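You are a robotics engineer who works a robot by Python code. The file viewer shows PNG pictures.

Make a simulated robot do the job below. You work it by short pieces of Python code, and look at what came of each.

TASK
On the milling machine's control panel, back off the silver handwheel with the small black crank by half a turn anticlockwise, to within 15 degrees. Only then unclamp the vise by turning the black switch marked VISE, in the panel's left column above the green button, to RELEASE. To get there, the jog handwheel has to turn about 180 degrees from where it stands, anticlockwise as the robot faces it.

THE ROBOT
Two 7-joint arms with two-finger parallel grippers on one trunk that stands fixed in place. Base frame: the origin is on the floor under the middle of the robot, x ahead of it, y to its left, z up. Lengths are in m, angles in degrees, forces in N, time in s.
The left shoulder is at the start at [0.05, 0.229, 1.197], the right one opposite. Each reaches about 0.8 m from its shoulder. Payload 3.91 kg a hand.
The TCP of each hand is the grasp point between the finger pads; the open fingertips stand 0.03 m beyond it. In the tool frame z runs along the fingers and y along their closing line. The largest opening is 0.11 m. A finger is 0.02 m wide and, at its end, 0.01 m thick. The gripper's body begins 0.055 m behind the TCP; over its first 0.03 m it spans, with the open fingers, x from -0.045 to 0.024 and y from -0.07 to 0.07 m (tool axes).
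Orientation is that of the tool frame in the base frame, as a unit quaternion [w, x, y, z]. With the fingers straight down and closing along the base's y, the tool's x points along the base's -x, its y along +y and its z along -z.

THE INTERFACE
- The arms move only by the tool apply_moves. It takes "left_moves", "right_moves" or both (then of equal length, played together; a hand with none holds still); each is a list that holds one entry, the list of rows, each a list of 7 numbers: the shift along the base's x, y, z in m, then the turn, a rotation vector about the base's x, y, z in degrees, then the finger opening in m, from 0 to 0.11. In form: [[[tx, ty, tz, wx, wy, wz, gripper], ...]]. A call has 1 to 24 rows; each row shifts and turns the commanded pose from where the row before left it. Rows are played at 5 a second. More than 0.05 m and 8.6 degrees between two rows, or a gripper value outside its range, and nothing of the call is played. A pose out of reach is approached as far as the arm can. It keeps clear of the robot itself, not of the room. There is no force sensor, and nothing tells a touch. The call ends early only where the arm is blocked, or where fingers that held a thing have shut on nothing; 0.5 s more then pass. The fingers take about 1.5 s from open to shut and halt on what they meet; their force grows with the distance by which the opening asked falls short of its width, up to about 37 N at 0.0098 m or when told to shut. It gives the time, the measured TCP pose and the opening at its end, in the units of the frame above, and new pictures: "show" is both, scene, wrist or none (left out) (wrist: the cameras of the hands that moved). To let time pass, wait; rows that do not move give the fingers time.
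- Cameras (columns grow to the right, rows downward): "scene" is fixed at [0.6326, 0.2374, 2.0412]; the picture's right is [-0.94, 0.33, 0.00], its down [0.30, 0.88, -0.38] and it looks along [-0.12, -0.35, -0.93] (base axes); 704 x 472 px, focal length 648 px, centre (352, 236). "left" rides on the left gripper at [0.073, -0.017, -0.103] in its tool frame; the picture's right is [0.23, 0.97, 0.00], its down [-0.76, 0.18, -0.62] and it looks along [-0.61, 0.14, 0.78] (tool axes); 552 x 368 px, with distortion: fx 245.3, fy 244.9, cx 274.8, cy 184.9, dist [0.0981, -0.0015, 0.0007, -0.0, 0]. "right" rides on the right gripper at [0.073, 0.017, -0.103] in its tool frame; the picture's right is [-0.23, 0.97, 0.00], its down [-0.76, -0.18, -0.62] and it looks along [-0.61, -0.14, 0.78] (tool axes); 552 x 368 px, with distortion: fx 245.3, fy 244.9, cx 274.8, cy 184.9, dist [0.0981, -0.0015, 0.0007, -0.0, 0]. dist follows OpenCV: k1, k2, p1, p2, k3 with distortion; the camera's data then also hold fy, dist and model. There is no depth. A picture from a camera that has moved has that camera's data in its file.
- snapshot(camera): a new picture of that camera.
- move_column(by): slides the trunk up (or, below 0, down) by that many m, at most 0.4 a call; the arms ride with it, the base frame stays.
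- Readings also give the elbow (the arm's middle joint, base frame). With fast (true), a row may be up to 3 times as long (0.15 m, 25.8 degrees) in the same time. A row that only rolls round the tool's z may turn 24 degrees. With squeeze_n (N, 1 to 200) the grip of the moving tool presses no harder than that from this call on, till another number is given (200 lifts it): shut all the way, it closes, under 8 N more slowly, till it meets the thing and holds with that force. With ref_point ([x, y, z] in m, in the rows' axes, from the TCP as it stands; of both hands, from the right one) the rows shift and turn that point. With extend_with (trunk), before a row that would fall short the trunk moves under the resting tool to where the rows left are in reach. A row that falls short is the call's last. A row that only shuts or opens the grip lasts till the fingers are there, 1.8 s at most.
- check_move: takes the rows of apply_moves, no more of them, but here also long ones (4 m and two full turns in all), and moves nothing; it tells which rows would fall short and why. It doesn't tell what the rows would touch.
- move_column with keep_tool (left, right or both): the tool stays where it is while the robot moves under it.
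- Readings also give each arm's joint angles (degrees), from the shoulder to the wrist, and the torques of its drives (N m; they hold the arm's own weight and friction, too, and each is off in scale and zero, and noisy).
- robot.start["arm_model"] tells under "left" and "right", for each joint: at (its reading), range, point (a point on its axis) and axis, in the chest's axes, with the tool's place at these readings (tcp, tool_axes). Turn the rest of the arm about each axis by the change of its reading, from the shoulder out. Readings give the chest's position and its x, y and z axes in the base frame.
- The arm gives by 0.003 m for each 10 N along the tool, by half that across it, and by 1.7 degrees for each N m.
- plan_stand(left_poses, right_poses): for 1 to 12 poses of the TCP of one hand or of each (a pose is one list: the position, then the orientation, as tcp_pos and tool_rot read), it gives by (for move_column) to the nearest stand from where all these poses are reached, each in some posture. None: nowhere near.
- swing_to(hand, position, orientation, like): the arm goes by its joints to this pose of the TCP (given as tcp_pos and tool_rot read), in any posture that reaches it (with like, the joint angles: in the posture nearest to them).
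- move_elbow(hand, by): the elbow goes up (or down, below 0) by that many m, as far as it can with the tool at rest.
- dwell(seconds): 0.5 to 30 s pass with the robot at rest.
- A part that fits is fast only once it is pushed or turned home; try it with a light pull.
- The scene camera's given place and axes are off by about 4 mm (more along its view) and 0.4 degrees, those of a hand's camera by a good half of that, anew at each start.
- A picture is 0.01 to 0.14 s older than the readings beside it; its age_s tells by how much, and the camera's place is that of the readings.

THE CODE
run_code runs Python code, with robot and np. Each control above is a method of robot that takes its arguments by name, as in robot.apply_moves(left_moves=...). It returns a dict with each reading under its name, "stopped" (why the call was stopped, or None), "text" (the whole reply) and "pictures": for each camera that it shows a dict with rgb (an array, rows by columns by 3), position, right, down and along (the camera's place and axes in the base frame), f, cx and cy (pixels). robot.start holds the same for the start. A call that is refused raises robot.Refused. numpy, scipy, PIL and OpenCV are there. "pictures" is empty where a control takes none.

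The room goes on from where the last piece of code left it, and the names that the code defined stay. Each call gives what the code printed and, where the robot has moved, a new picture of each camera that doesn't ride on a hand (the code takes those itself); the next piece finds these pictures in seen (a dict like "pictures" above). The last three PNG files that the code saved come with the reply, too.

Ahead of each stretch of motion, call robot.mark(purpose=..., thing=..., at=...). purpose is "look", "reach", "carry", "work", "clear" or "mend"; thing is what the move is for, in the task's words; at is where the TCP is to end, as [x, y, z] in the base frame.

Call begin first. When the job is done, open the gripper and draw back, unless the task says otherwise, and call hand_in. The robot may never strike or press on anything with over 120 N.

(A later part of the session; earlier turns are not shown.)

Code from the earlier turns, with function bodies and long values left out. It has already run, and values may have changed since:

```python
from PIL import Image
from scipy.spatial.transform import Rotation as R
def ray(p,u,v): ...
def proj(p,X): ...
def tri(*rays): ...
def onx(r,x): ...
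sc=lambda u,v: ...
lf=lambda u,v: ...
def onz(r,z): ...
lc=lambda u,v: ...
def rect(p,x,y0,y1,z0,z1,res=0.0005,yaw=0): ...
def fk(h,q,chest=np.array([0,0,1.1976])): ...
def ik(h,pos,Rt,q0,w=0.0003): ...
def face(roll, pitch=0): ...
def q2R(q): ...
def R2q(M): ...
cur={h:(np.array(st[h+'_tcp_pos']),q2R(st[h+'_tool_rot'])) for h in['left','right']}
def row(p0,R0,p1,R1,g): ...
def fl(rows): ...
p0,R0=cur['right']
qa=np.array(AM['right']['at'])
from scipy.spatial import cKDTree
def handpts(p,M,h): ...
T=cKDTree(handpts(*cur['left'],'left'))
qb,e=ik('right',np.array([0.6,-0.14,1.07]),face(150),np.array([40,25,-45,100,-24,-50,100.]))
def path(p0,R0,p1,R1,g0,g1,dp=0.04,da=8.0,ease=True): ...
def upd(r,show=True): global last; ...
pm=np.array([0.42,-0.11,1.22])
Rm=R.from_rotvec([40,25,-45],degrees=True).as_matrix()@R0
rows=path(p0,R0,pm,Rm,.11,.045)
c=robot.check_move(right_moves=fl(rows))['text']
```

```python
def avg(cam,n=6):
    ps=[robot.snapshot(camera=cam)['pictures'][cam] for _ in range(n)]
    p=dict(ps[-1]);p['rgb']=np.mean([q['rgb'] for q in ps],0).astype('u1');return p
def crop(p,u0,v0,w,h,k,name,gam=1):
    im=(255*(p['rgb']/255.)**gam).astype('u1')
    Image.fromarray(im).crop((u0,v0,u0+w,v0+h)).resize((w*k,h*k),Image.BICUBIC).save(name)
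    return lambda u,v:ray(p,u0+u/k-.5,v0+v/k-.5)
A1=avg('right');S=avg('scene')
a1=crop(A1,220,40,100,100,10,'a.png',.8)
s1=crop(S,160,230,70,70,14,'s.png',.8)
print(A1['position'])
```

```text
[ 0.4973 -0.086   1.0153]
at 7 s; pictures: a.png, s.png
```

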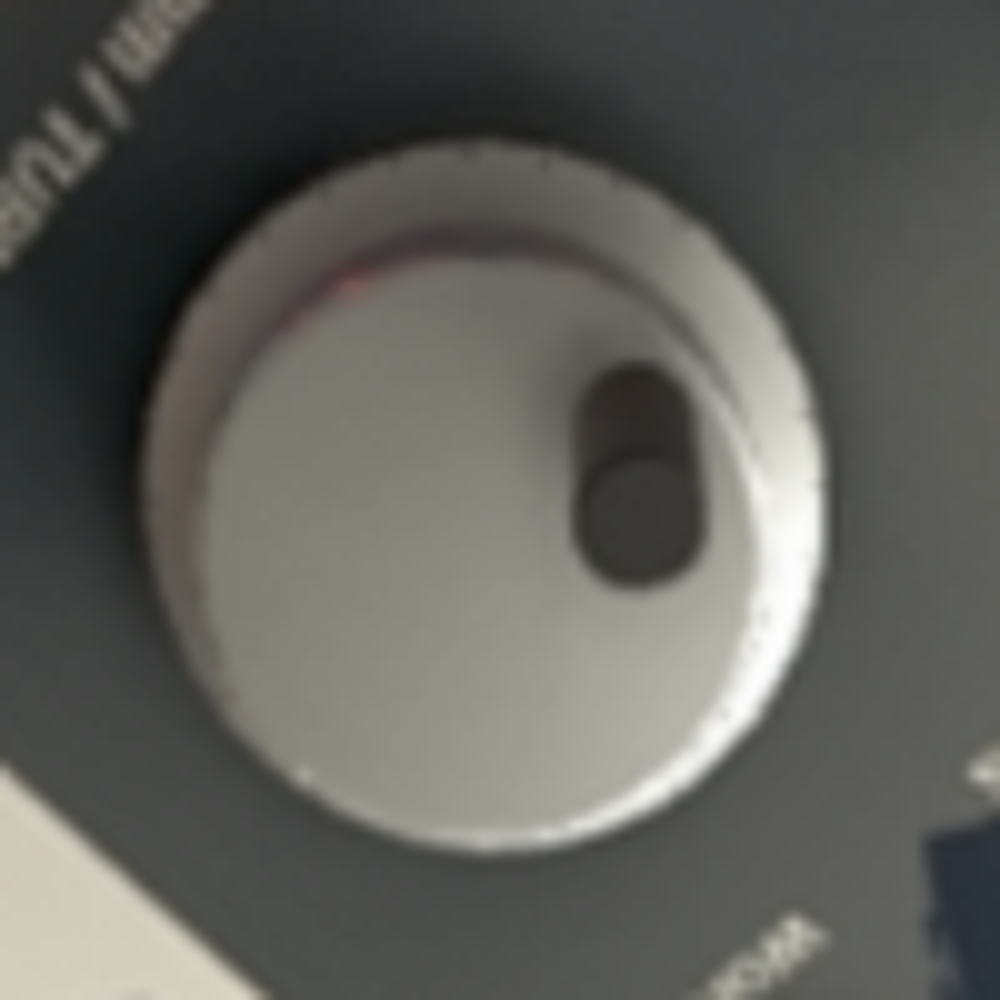

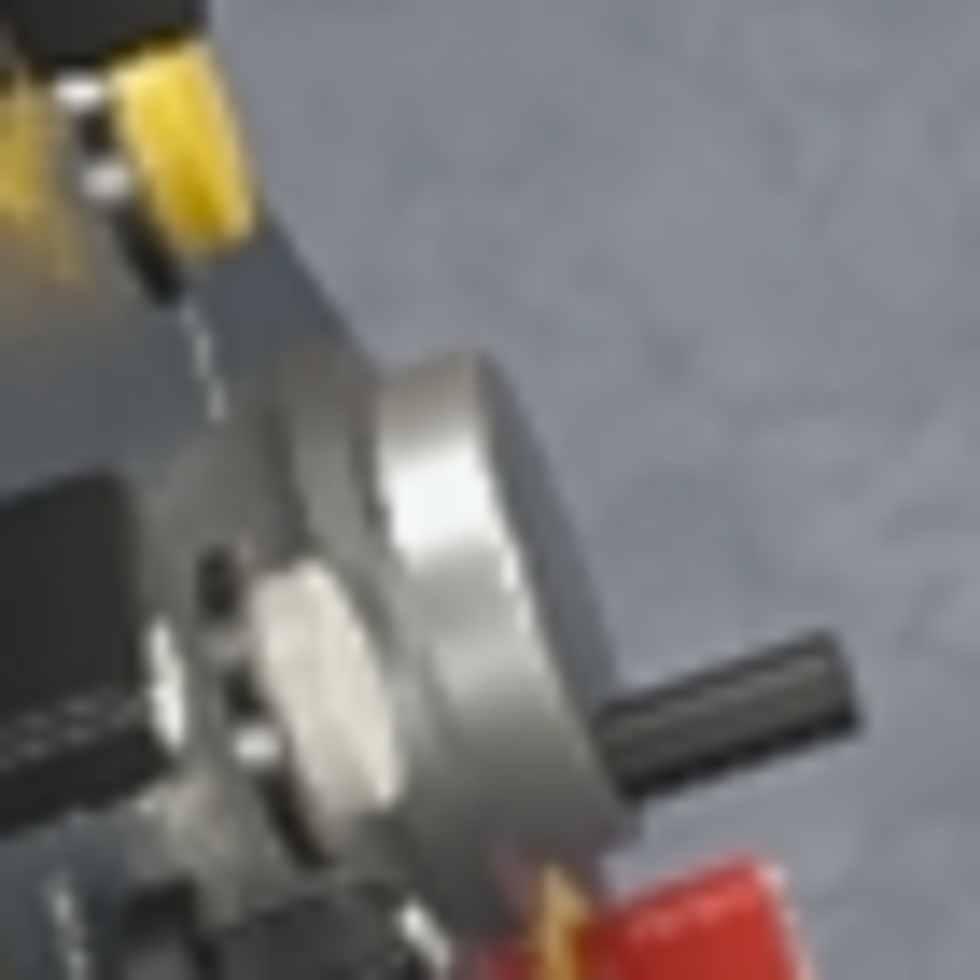

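```python
print('tip',tri(a1(640,520),s1(843,682)))
print('base',tri(a1(636,424),s1(615,752)))
print('face',tri(a1(483,553),s1(553,595)))
def circ(pts):
    pts=np.array(pts);A=np.c_[2*pts[:,1:],np.ones(len(pts))];b=(pts[:,1:]**2).sum(1)
    s=np.linalg.lstsq(A,b,rcond=None)[0];rr=np.sqrt(s[2]+s[0]**2+s[1]**2)
    return s[:2],round(rr,4),round(np.abs(np.linalg.norm(pts[:,1:]-s[:2],axis=1)-rr).max(),4)
print('face',circ([onx(a1(u,v),0.751) for u,v in[(480,258),(620,290),(735,430),(762,550),(720,720),(490,853),(300,785),(203,560),(260,365)]]))
print('plate',circ([onx(a1(u,v),0.770) for u,v in[(480,138),(700,212),(829,500),(760,725),(142,480),(250,225),(200,690)]]))
print(onx(a1(640,520),0.721),onx(a1(636,424),0.751))
```

```text
tip (array([ 0.7238, -0.1317,  1.0754]), [0.001, 0.001])
base (array([ 0.75  , -0.1316,  1.0755]), [0.0015, 0.0015])
face (array([ 0.7523, -0.1519,  1.0747]), [0.0018, 0.0018])
face (array([-0.1518,  1.0755]), np.float64(0.0292), np.float64(0.0009))
plate (array([-0.1527,  1.0768]), np.float64(0.0372), np.float64(0.0003))
[ 0.721  -0.1302  1.0743] [ 0.751  -0.1304  1.0752]
at 7 s; pictures: none, as the robot has not moved
```

```python
cmd=[np.array([0.6,-0.14,1.07]),face(150)]
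def go(p,M,g0,g1,**k):
    pk={a:k.pop(a) for a in('dp','da','ease') if a in k}
    rows=path(cmd[0],cmd[1],np.array(p),M,g0,g1,**pk)
    r=upd(robot.apply_moves(right_moves=fl(rows),**k));cmd[0]=np.array(p,float);cmd[1]=M
    return r
pp=np.array([0.68,-0.131,1.0753])
chk=[row(*cmd,pp,face(105),.04),[.035,0,0,0,0,0,.04],[0,-.021,-.021,-90,0,0,.04],[0,-.021,.021,-90,0,0,.04]]
c=robot.check_move(right_moves=fl(chk))['text'];print(c)
if 'every row' in c:
    robot.mark(purpose='reach',thing='small black crank of the silver handwheel',at=[0.715,-0.131,1.0753])
    go(pp,face(105),.045,.036,dp=.02)
    A2=avg('right');S2=avg('scene')
    Image.fromarray(A2['rgb']).resize((1104,736),Image.LANCZOS).save('b.png')
    a2=crop(A2,200,50,160,125,8,'a.png',.8)
    s2=crop(S2,160,230,110,70,12,'s.png',.8)
```

```text
every row is in reach
{'stopped': None, 'time_s': 8.8, 'right_tcp_pos': [0.6806, -0.1311, 1.0749], 'right_tool_rot': [0.561, 0.432, 0.559, 0.432], 'right_opening': 0.0365, 'right_joint angles': [50.0, 23.7, -53.8, 87.9, -26.7, -49.4, 148.3], 'right_joint torques': [14.0, 0.85, 5.73, 2.91, -0.82, 0.44, 0.12], 'right_elbow': [0.2821, -0.3373, 1.0199], "right joints allow a turn about the tool's z of": [100.0, -360.0], 'chest position': [-0.0, 0.001, 1.1968]}
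at 9 s; pictures: scene, b.png, a.png, s.png
```

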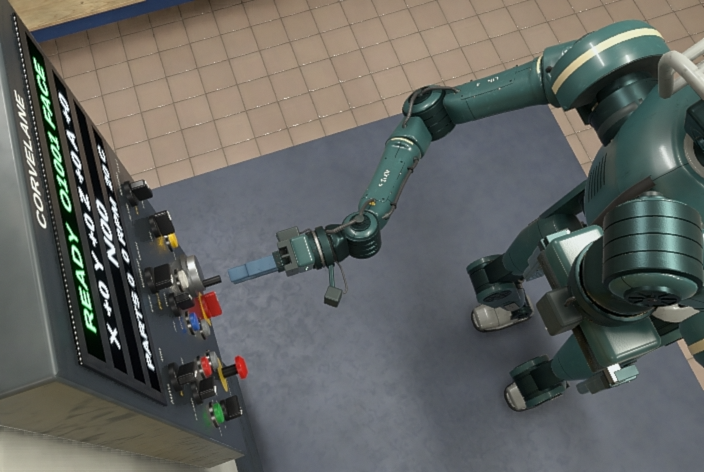

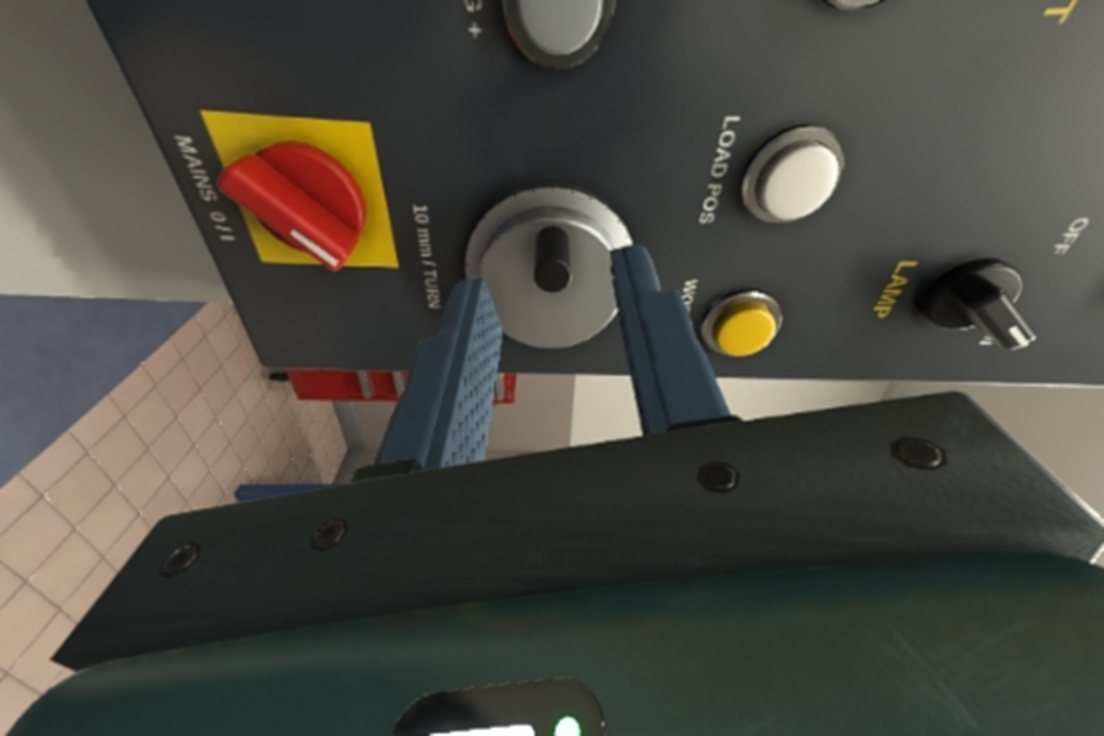

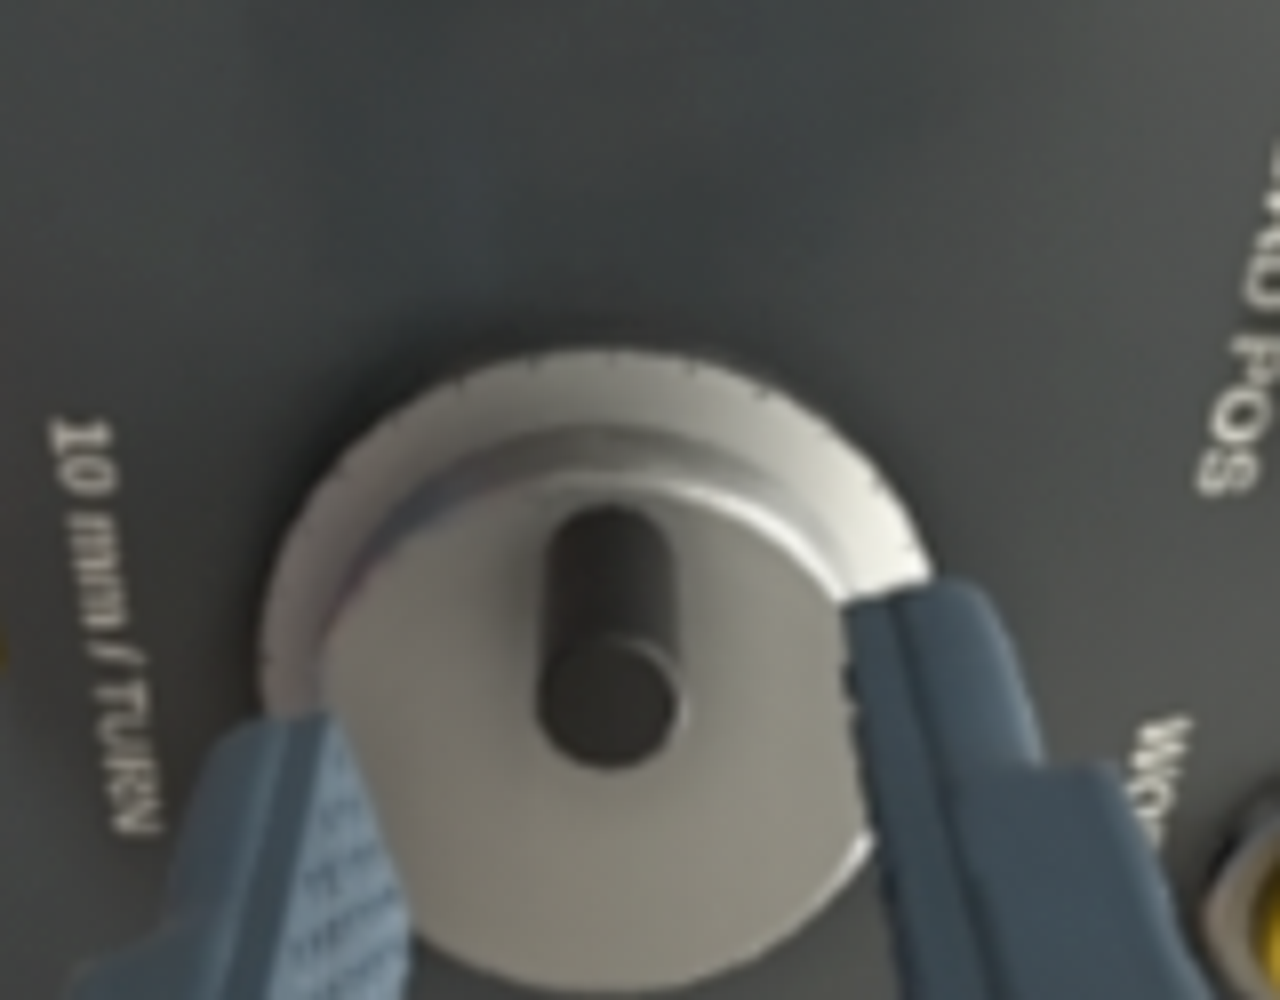

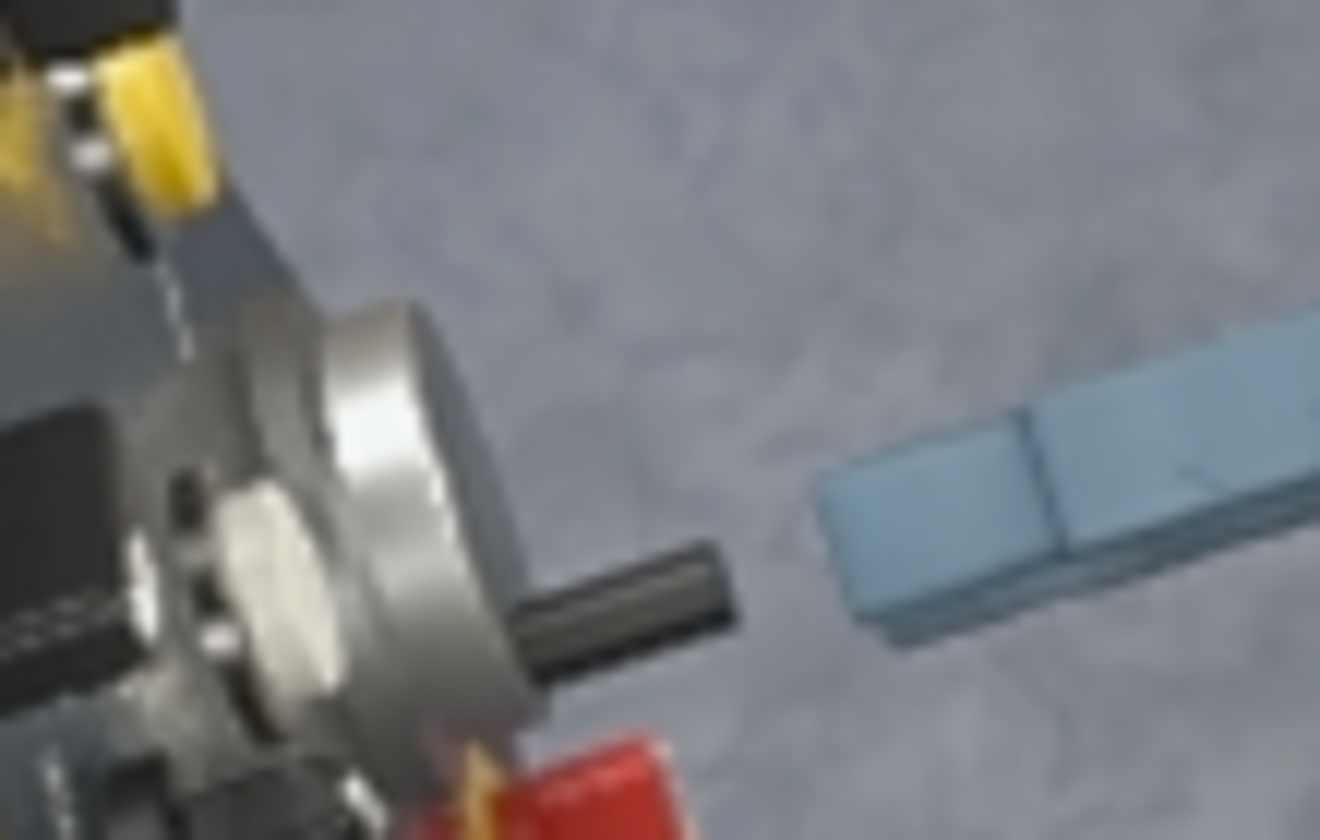

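```python
print('tip',tri(a1(640,520),a2(608,706)),tri(a2(608,706),s1(843,682)),onx(a2(608,706),.7238))
print('base',tri(a1(636,424),a2(608,562)),onx(a2(608,562),.751))
print('face',circ([onx(a2(u,v),0.751) for u,v in[(600,470),(750,508),(835,585),(870,845),(760,955),(600,993),(420,935),(330,640),(450,515)]]))
print('plate',circ([onx(a2(u,v),0.770) for u,v in[(610,346),(780,390),(925,555),(440,385),(310,500),(258,650)]]))
# fingertip corners in tool frame (camera offset check)
p,M=cur['right']
for u,v in[(333,712),(845,600),(412,925)]:
    o,d=a2(u,v);o=M.T@(o-p);d=M.T@d;print(o+d*(0.03-o[2])/d[2])
print(onz(s2(835,545),1.075+.027))
```

```text
tip (array([ 0.7205, -0.1305,  1.0746]), [0.0006, 0.0006]) (array([ 0.7237, -0.1327,  1.0752]), [0.0002, 0.0002]) [ 0.7238 -0.1326  1.0752]
base (array([ 0.7472, -0.1301,  1.0747]), [0.0006, 0.0006]) [ 0.751  -0.1322  1.0752]
face (array([-0.153 ,  1.0755]), np.float64(0.0291), np.float64(0.0006))
plate (array([-0.156 ,  1.0755]), np.float64(0.037), np.float64(0.0002))
[ 0.0095 -0.0191  0.03  ]
[0.0097 0.02   0.03  ]
[-0.0104 -0.0188  0.03  ]
[ 0.7062 -0.1231  1.102 ]
at 9 s; pictures: none, as the robot has not moved
```

```python
robot.mark(purpose='reach',thing='small black crank of the silver handwheel',at=[0.714,-0.133,1.0753])
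go([0.714,-0.133,1.0753],face(105),.036,.026,dp=.012)
A3=avg('right');S3=avg('scene')
a3=crop(A3,200,70,160,125,8,'a.png',.8)
s3=crop(S3,160,230,110,70,12,'s.png',.8)
```

```text
{'stopped': None, 'time_s': 9.9, 'right_tcp_pos': [0.7134, -0.1335, 1.0756], 'right_tool_rot': [0.56, 0.43, 0.559, 0.434], 'right_opening': 0.0274, 'right_joint angles': [53.7, 20.8, -54.0, 78.2, -26.8, -43.6, 149.9], 'right_joint torques': [15.54, 0.63, 5.69, 3.42, -0.6, 0.32, 0.07], 'right_elbow': [0.2945, -0.3241, 1.0308], "right joints allow a turn about the tool's z of": [100.0, -360.0], 'chest position': [0.0001, 0.0009, 1.197]}
at 10 s; pictures: scene, a.png, s.png
```

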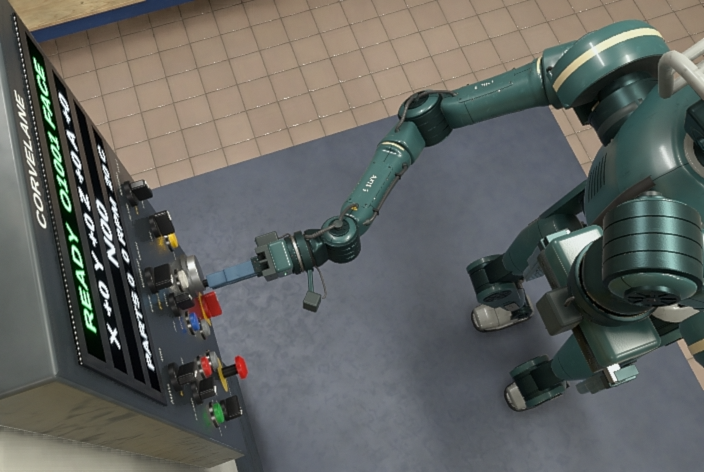

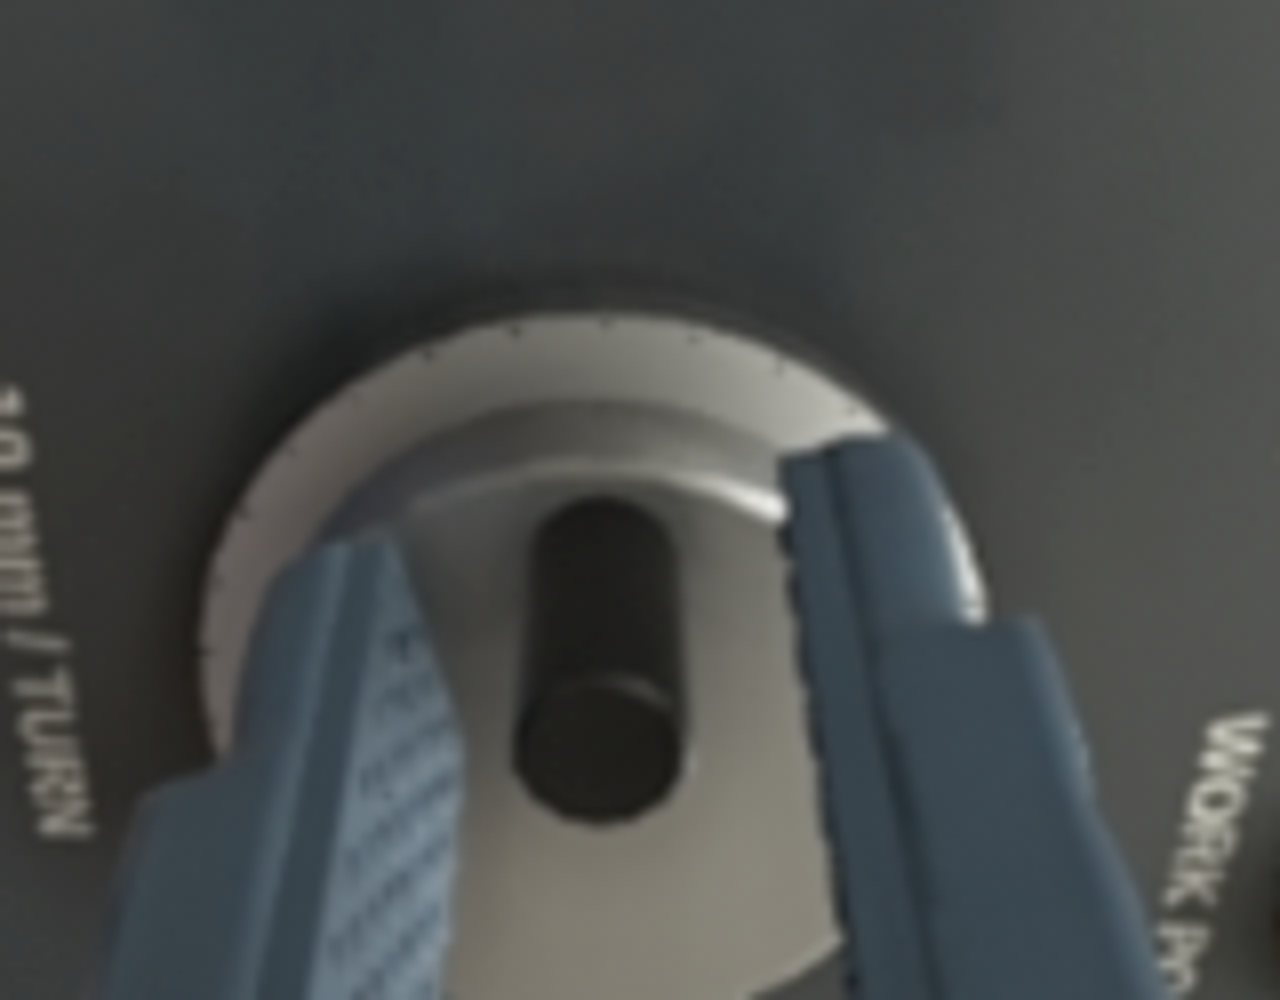

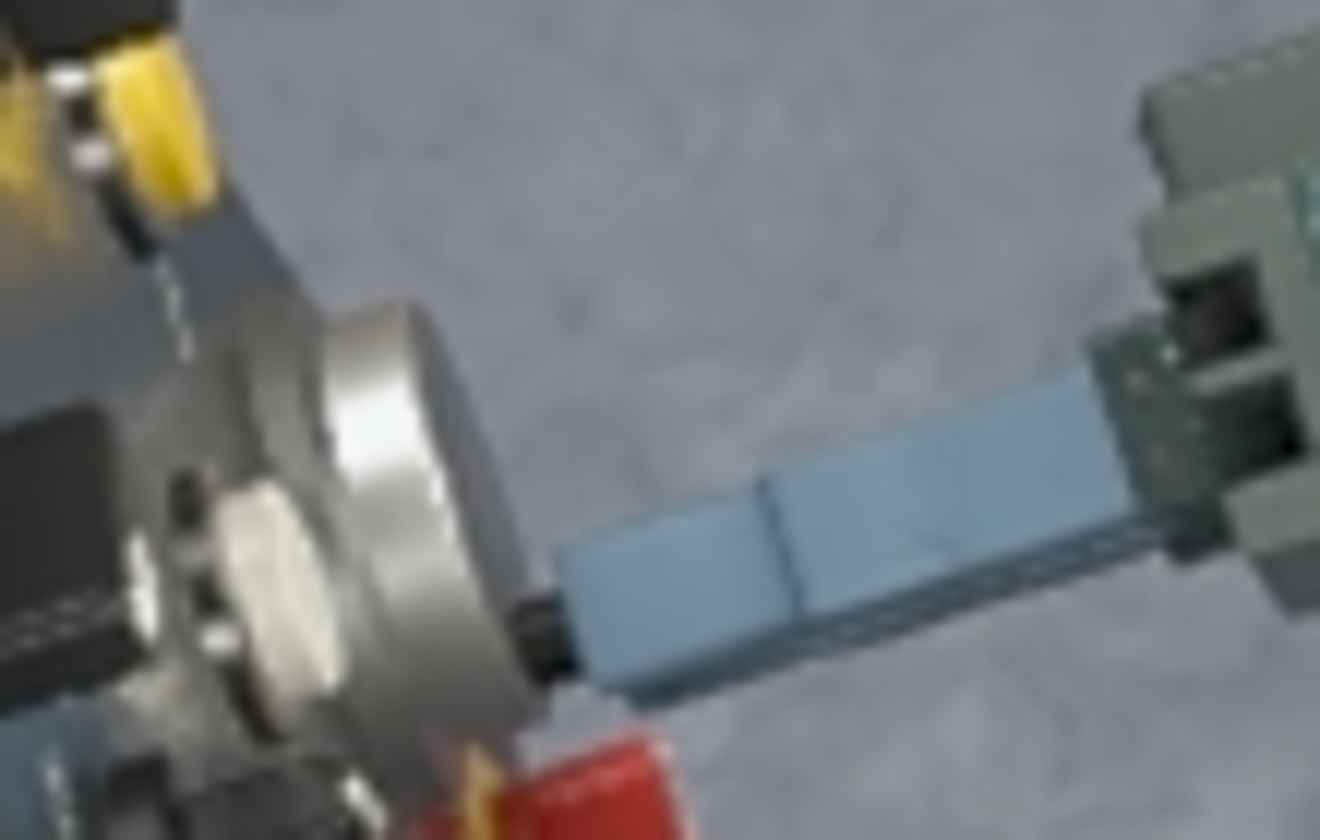

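```python
print('tip',tri(a3(600,752),a2(608,706)),tri(a3(600,752),a1(640,520)),onx(a3(600,752),.725))
print('base',tri(a3(603,556),a2(608,562)),onx(a3(603,556),.752))
print('plate',circ([onx(a3(u,v),0.770) for u,v in[(605,310),(780,353),(885,430),(985,610),(420,340),(280,440),(198,640),(212,750)]]))
r=upd(robot.apply_moves(right_moves=[[[0,0,0,0,0,0,0.0]]],squeeze_n=20))
A4=avg('right');a4=crop(A4,200,70,160,125,8,'a.png',.8)
```

```text
tip (array([ 0.7199, -0.1306,  1.0754]), [0.0004, 0.0004]) (array([ 0.7209, -0.1306,  1.0751]), [0.0009, 0.0009]) [ 0.725  -0.1339  1.0759]
base (array([ 0.7481, -0.1309,  1.0757]), [0.0005, 0.0005]) [ 0.752  -0.133   1.0762]
plate (array([-0.1572,  1.0758]), np.float64(0.0372), np.float64(0.0003))
{'stopped': None, 'time_s': 11.1, 'right_tcp_pos': [0.7149, -0.1327, 1.0747], 'right_tool_rot': [0.561, 0.432, 0.559, 0.431], 'right_opening': 0.0127, 'right_joint angles': [53.6, 20.6, -53.9, 78.1, -27.1, -44.0, 149.9], 'right_joint torques': [15.53, 0.61, 5.51, 3.37, -0.68, 0.29, 0.07], 'right_elbow': [0.2966, -0.3252, 1.0299], "right joints allow a turn about the tool's z of": [100.0, -360.0], 'chest position': [-0.0, 0.0009, 1.197]}
at 11 s; pictures: scene, a.png
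```

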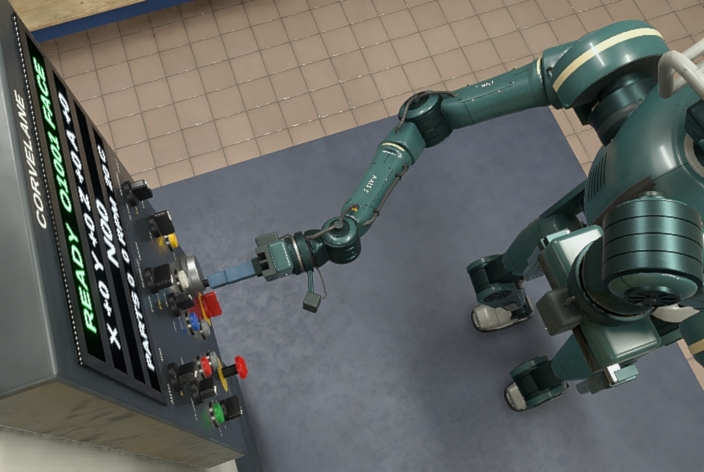

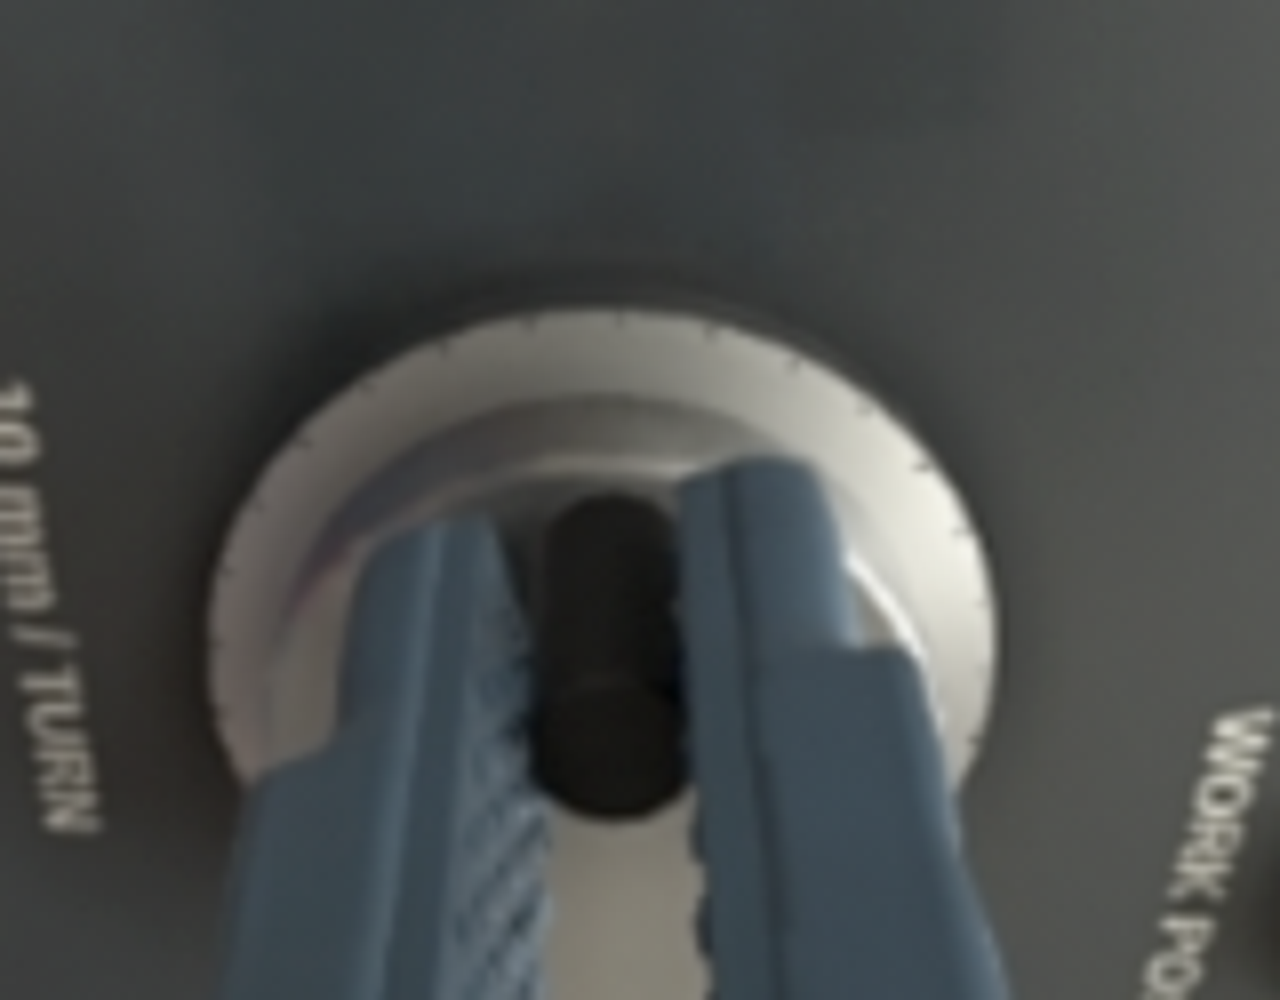

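```python
C=cmd[0]+np.array([0,-0.021,0.0003])
w=np.ones(24);w[0]=w[-1]=.5;ang=np.r_[0,np.cumsum(w)/w.sum()*180]
pos=[C+R.from_rotvec([-a,0,0],degrees=True).apply(cmd[0]-C) for a in ang]
rows=[[*(pos[i+1]-pos[i]),-(ang[i+1]-ang[i]),0,0,0.0] for i in range(24)]
c=robot.check_move(right_moves=fl(rows))['text'];print(c)
if 'every row' in c:
    robot.mark(purpose='work',thing='silver handwheel, half a turn anticlockwise',at=[float(x) for x in pos[-1]])
    r=upd(robot.apply_moves(right_moves=fl(rows)));cmd=[pos[-1],face(285)]
    A5=avg('right');S5=avg('scene')
    Image.fromarray(rect(A5,0.75,-0.03,-0.25,1.22,0.95,0.0003)).save('r.png')
    a5=crop(A5,200,70,160,125,8,'a.png',.8)
    Image.fromarray(rect(S5,0.772,0.2,-0.35,1.75,1.3,0.0007)).save('s.png')
```

```text
every row is in reach
{'stopped': None, 'time_s': 16.3, 'right_tcp_pos': [0.7142, -0.1782, 1.0765], 'right_tool_rot': [-0.427, 0.562, -0.429, 0.564], 'right_opening': 0.0126, 'right_joint angles': [92.8, 29.7, -117.4, 80.4, -13.3, -53.4, 16.5], 'right_joint torques': [18.08, -2.72, 7.64, -0.86, -1.26, -0.12, 0.06], 'right_elbow': [0.3266, -0.3693, 1.2017], "right joints allow a turn about the tool's z of": [300.0, -210.0], 'chest position': [0.0002, -0.0002, 1.1981]}
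at 16 s; pictures: scene, r.png, a.png, s.png
```

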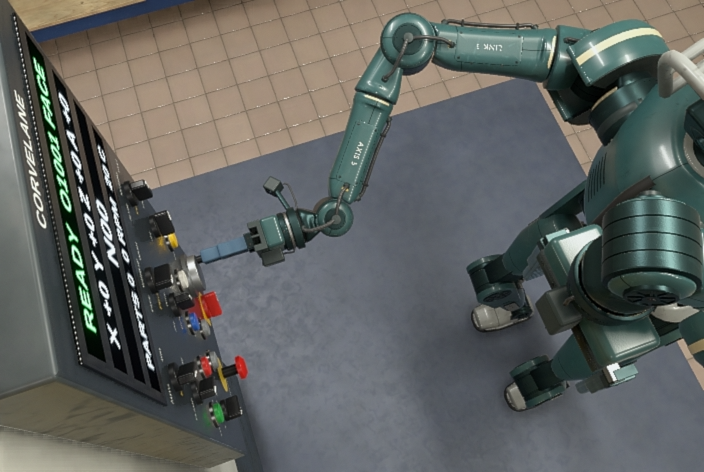

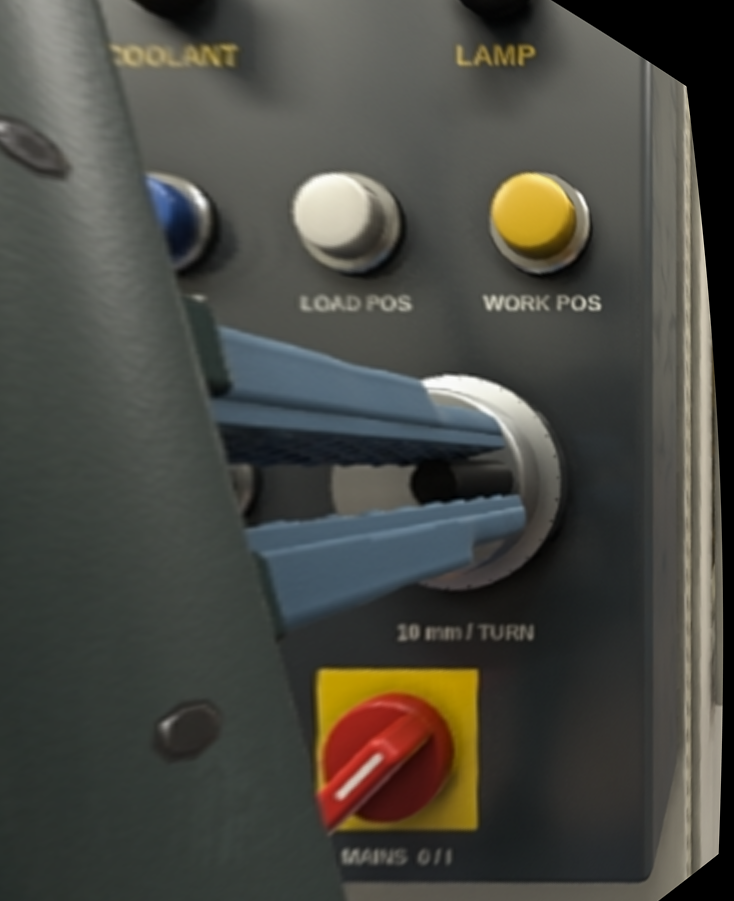

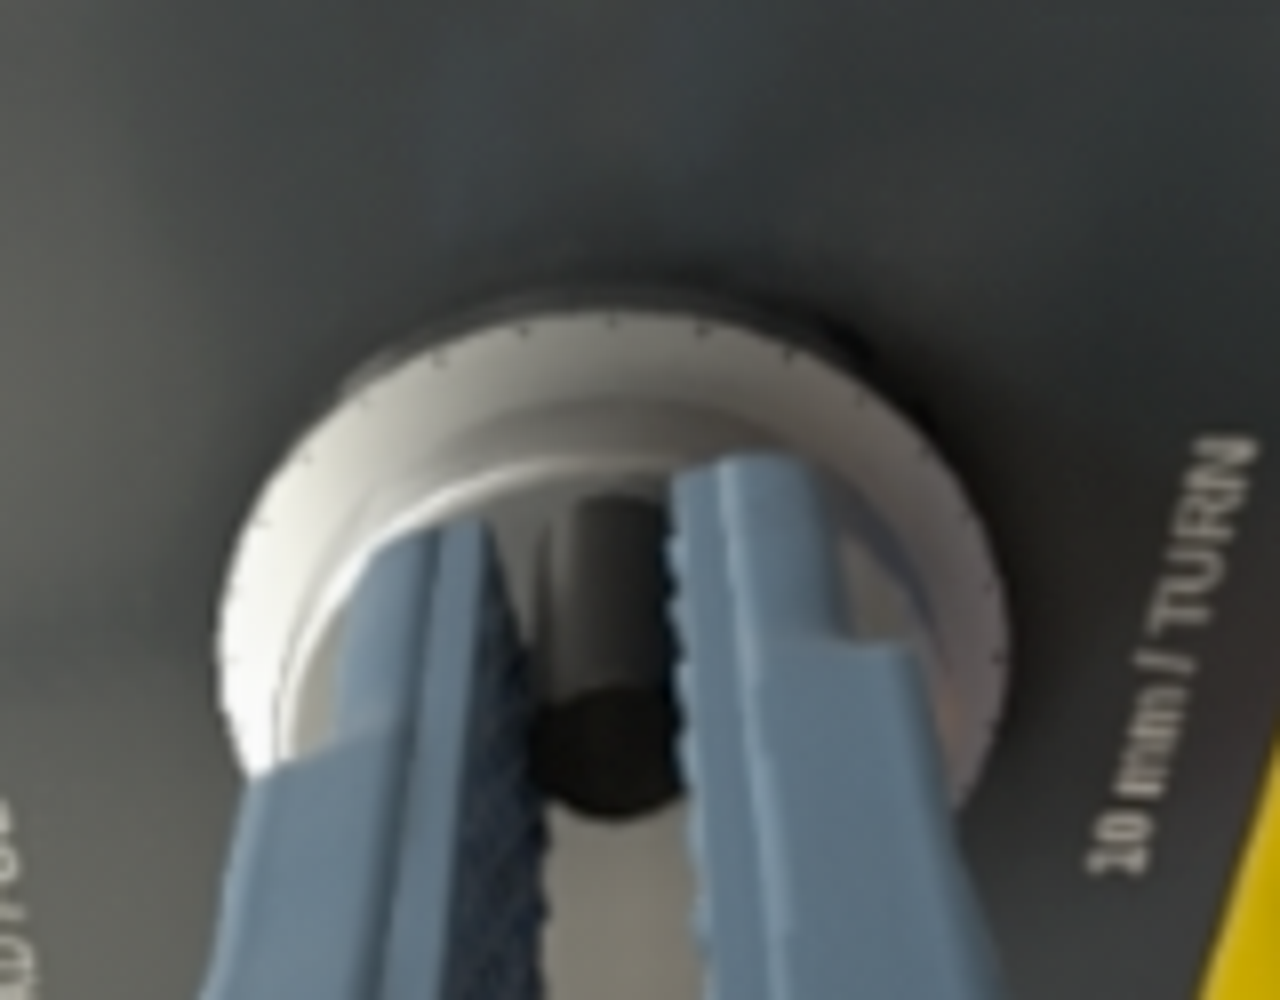

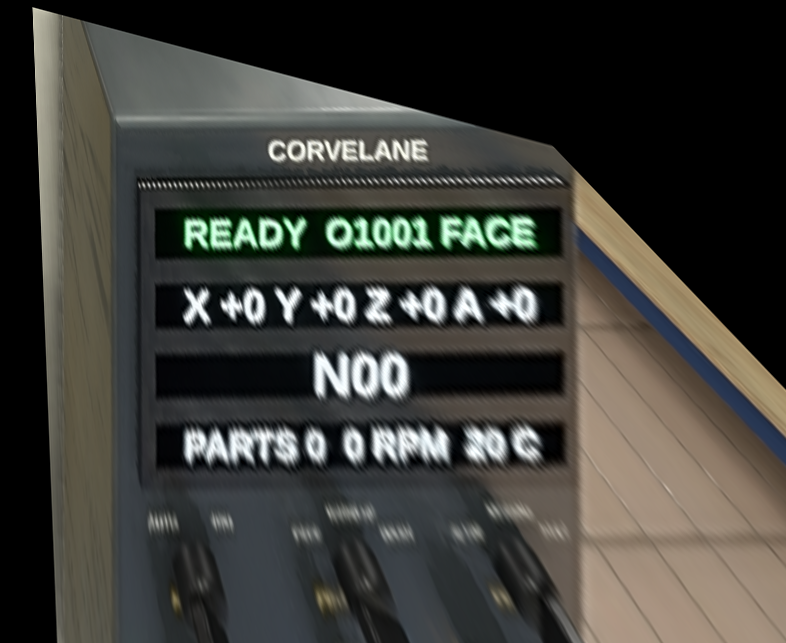

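```python
pa=cmd[0].copy();pb=np.array([0.655,0.068,1.254])
chk=[[-.045,0,0,0,0,0,.04],row(pa+[-.045,0,0],face(285),pb,face(390),.04),[0.075,0,0,0,0,0,.04],[0,0,0,80,0,0,.04]]
c=robot.check_move(right_moves=fl(chk))['text'];print(c)
if 'every row' in c:
    robot.mark(purpose='clear',thing='small black crank of the silver handwheel',at=[float(x) for x in pa+[-.036,0,0]])
    upd(robot.apply_moves(right_moves=fl([[0,0,0,0,0,0,.036],[-.008,0,0,0,0,0,.036],[-.014,0,0,0,0,0,.036],[-.014,0,0,0,0,0,.036]])))
    cmd[0]=pa+[-.036,0,0]
    A6=avg('right');a6=crop(A6,200,50,160,125,8,'a.png',.8)
    Image.fromarray(np.hstack([rect(A2,0.751,-0.09,-0.22,1.14,1.01,0.0002),rect(A6,0.751,-0.09,-0.22,1.14,1.01,0.0002)])).save('r.png')
```

```text
every row is in reach
{'stopped': None, 'time_s': 17.8, 'right_tcp_pos': [0.6777, -0.1749, 1.0752], 'right_tool_rot': [-0.43, 0.559, -0.43, 0.564], 'right_opening': 0.0356, 'right_joint angles': [94.4, 33.3, -118.8, 90.6, -13.3, -59.8, 16.0], 'right_joint torques': [15.06, 0.02, 6.65, -1.45, -0.69, -0.51, 0.06], 'right_elbow': [0.3215, -0.3839, 1.2062], "right joints allow a turn about the tool's z of": [300.0, -210.0], 'chest position': [0.0008, 0.0002, 1.1956]}
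at 18 s; pictures: scene, a.png, r.png
```

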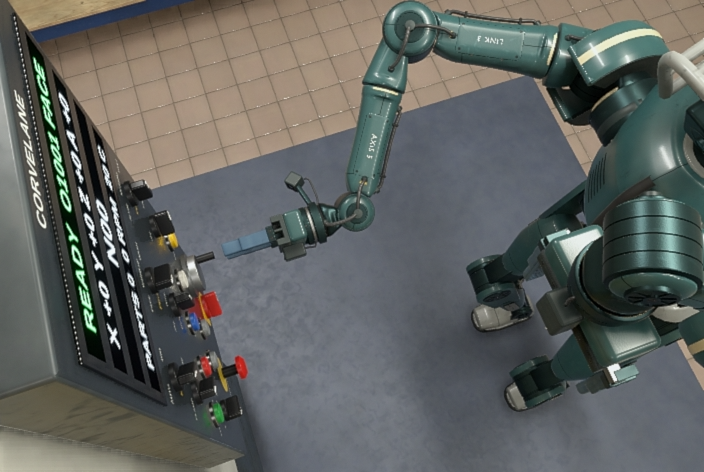

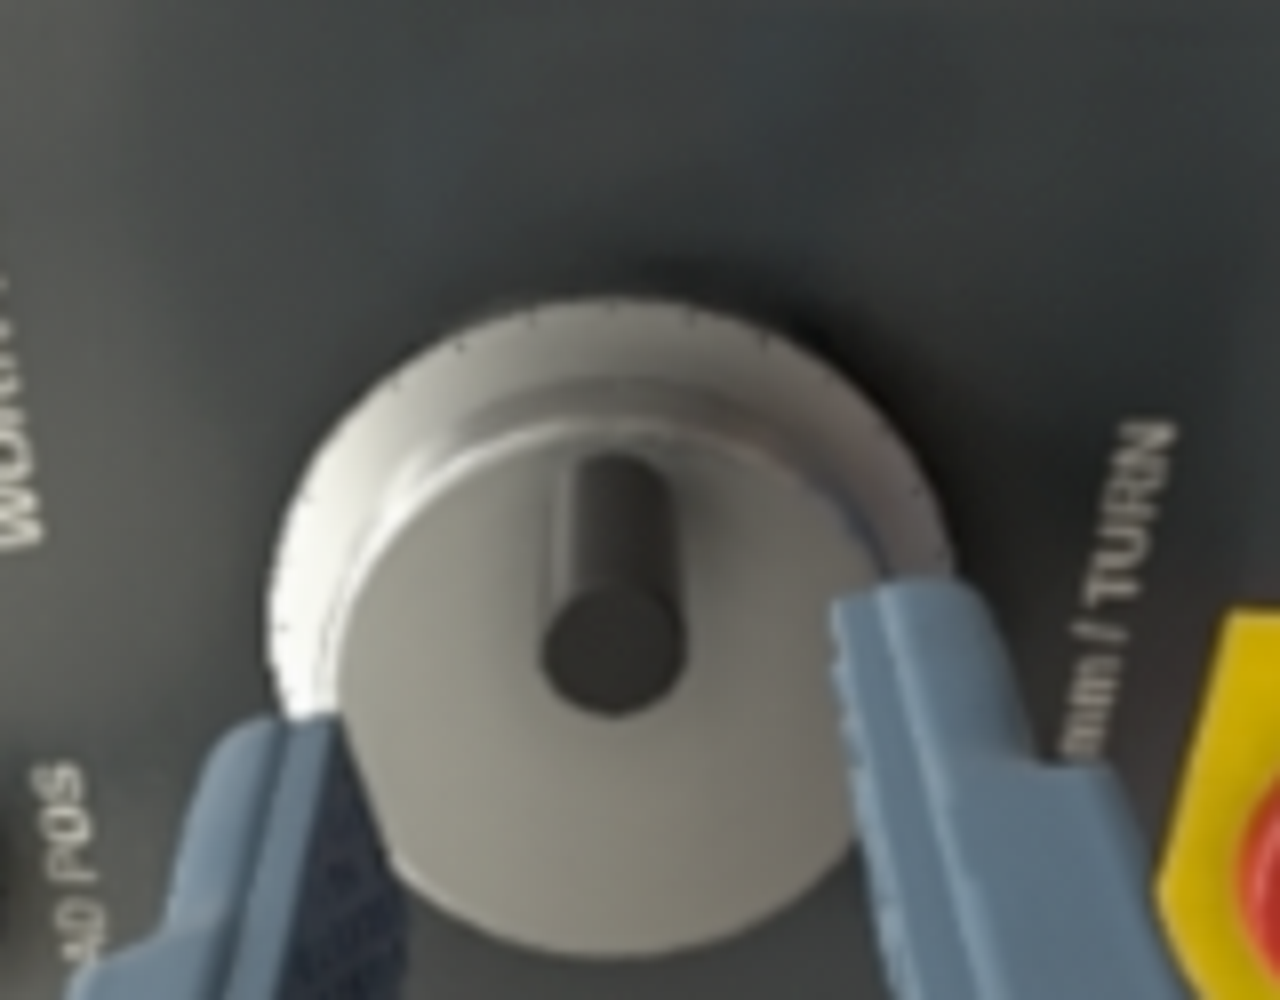

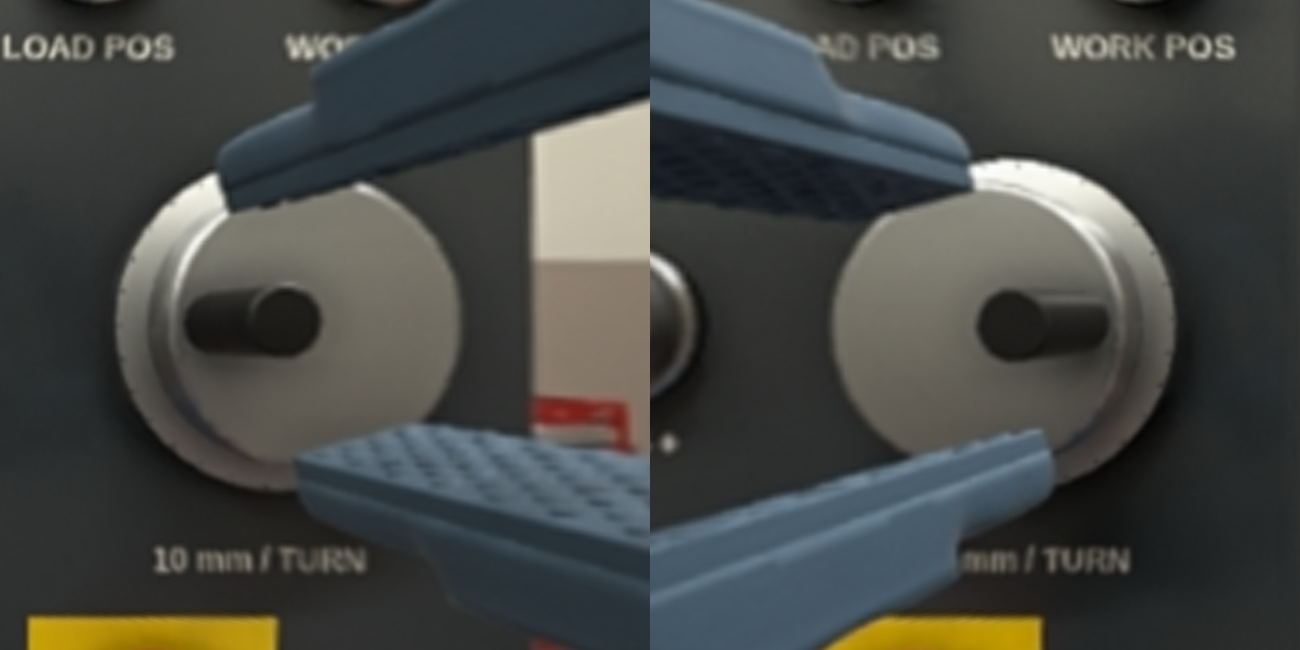

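```python
robot.mark(purpose='reach',thing='black switch marked VISE',at=[0.665,0.068,1.254])
go([0.665,0.068,1.254],face(390),.036,.04,dp=.03)
B1=avg('right');S6=avg('scene')
Image.fromarray(rect(B1,0.772,0.16,-0.1,1.36,1.12,0.0003)).save('r.png')
b1=crop(B1,200,50,160,125,8,'a.png',.7)
s6=crop(S,160,350,70,70,14,'s.png',.6)
```

```text
{'stopped': None, 'time_s': 21.2, 'right_tcp_pos': [0.6663, 0.0681, 1.2534], 'right_tool_rot': [0.184, 0.683, 0.183, 0.683], 'right_opening': 0.0384, 'right_joint angles': [120.1, -7.2, -123.7, 70.2, 32.7, -62.1, -98.1], 'right_joint torques': [15.67, 3.93, 4.41, -5.16, -0.74, -0.21, 0.06], 'right_elbow': [0.3202, -0.1733, 1.3397], "right joints allow a turn about the tool's z of": [340.0, -90.0], 'chest position': [0.0005, 0.0005, 1.1971]}
at 21 s; pictures: scene, r.png, a.png, s.png
```

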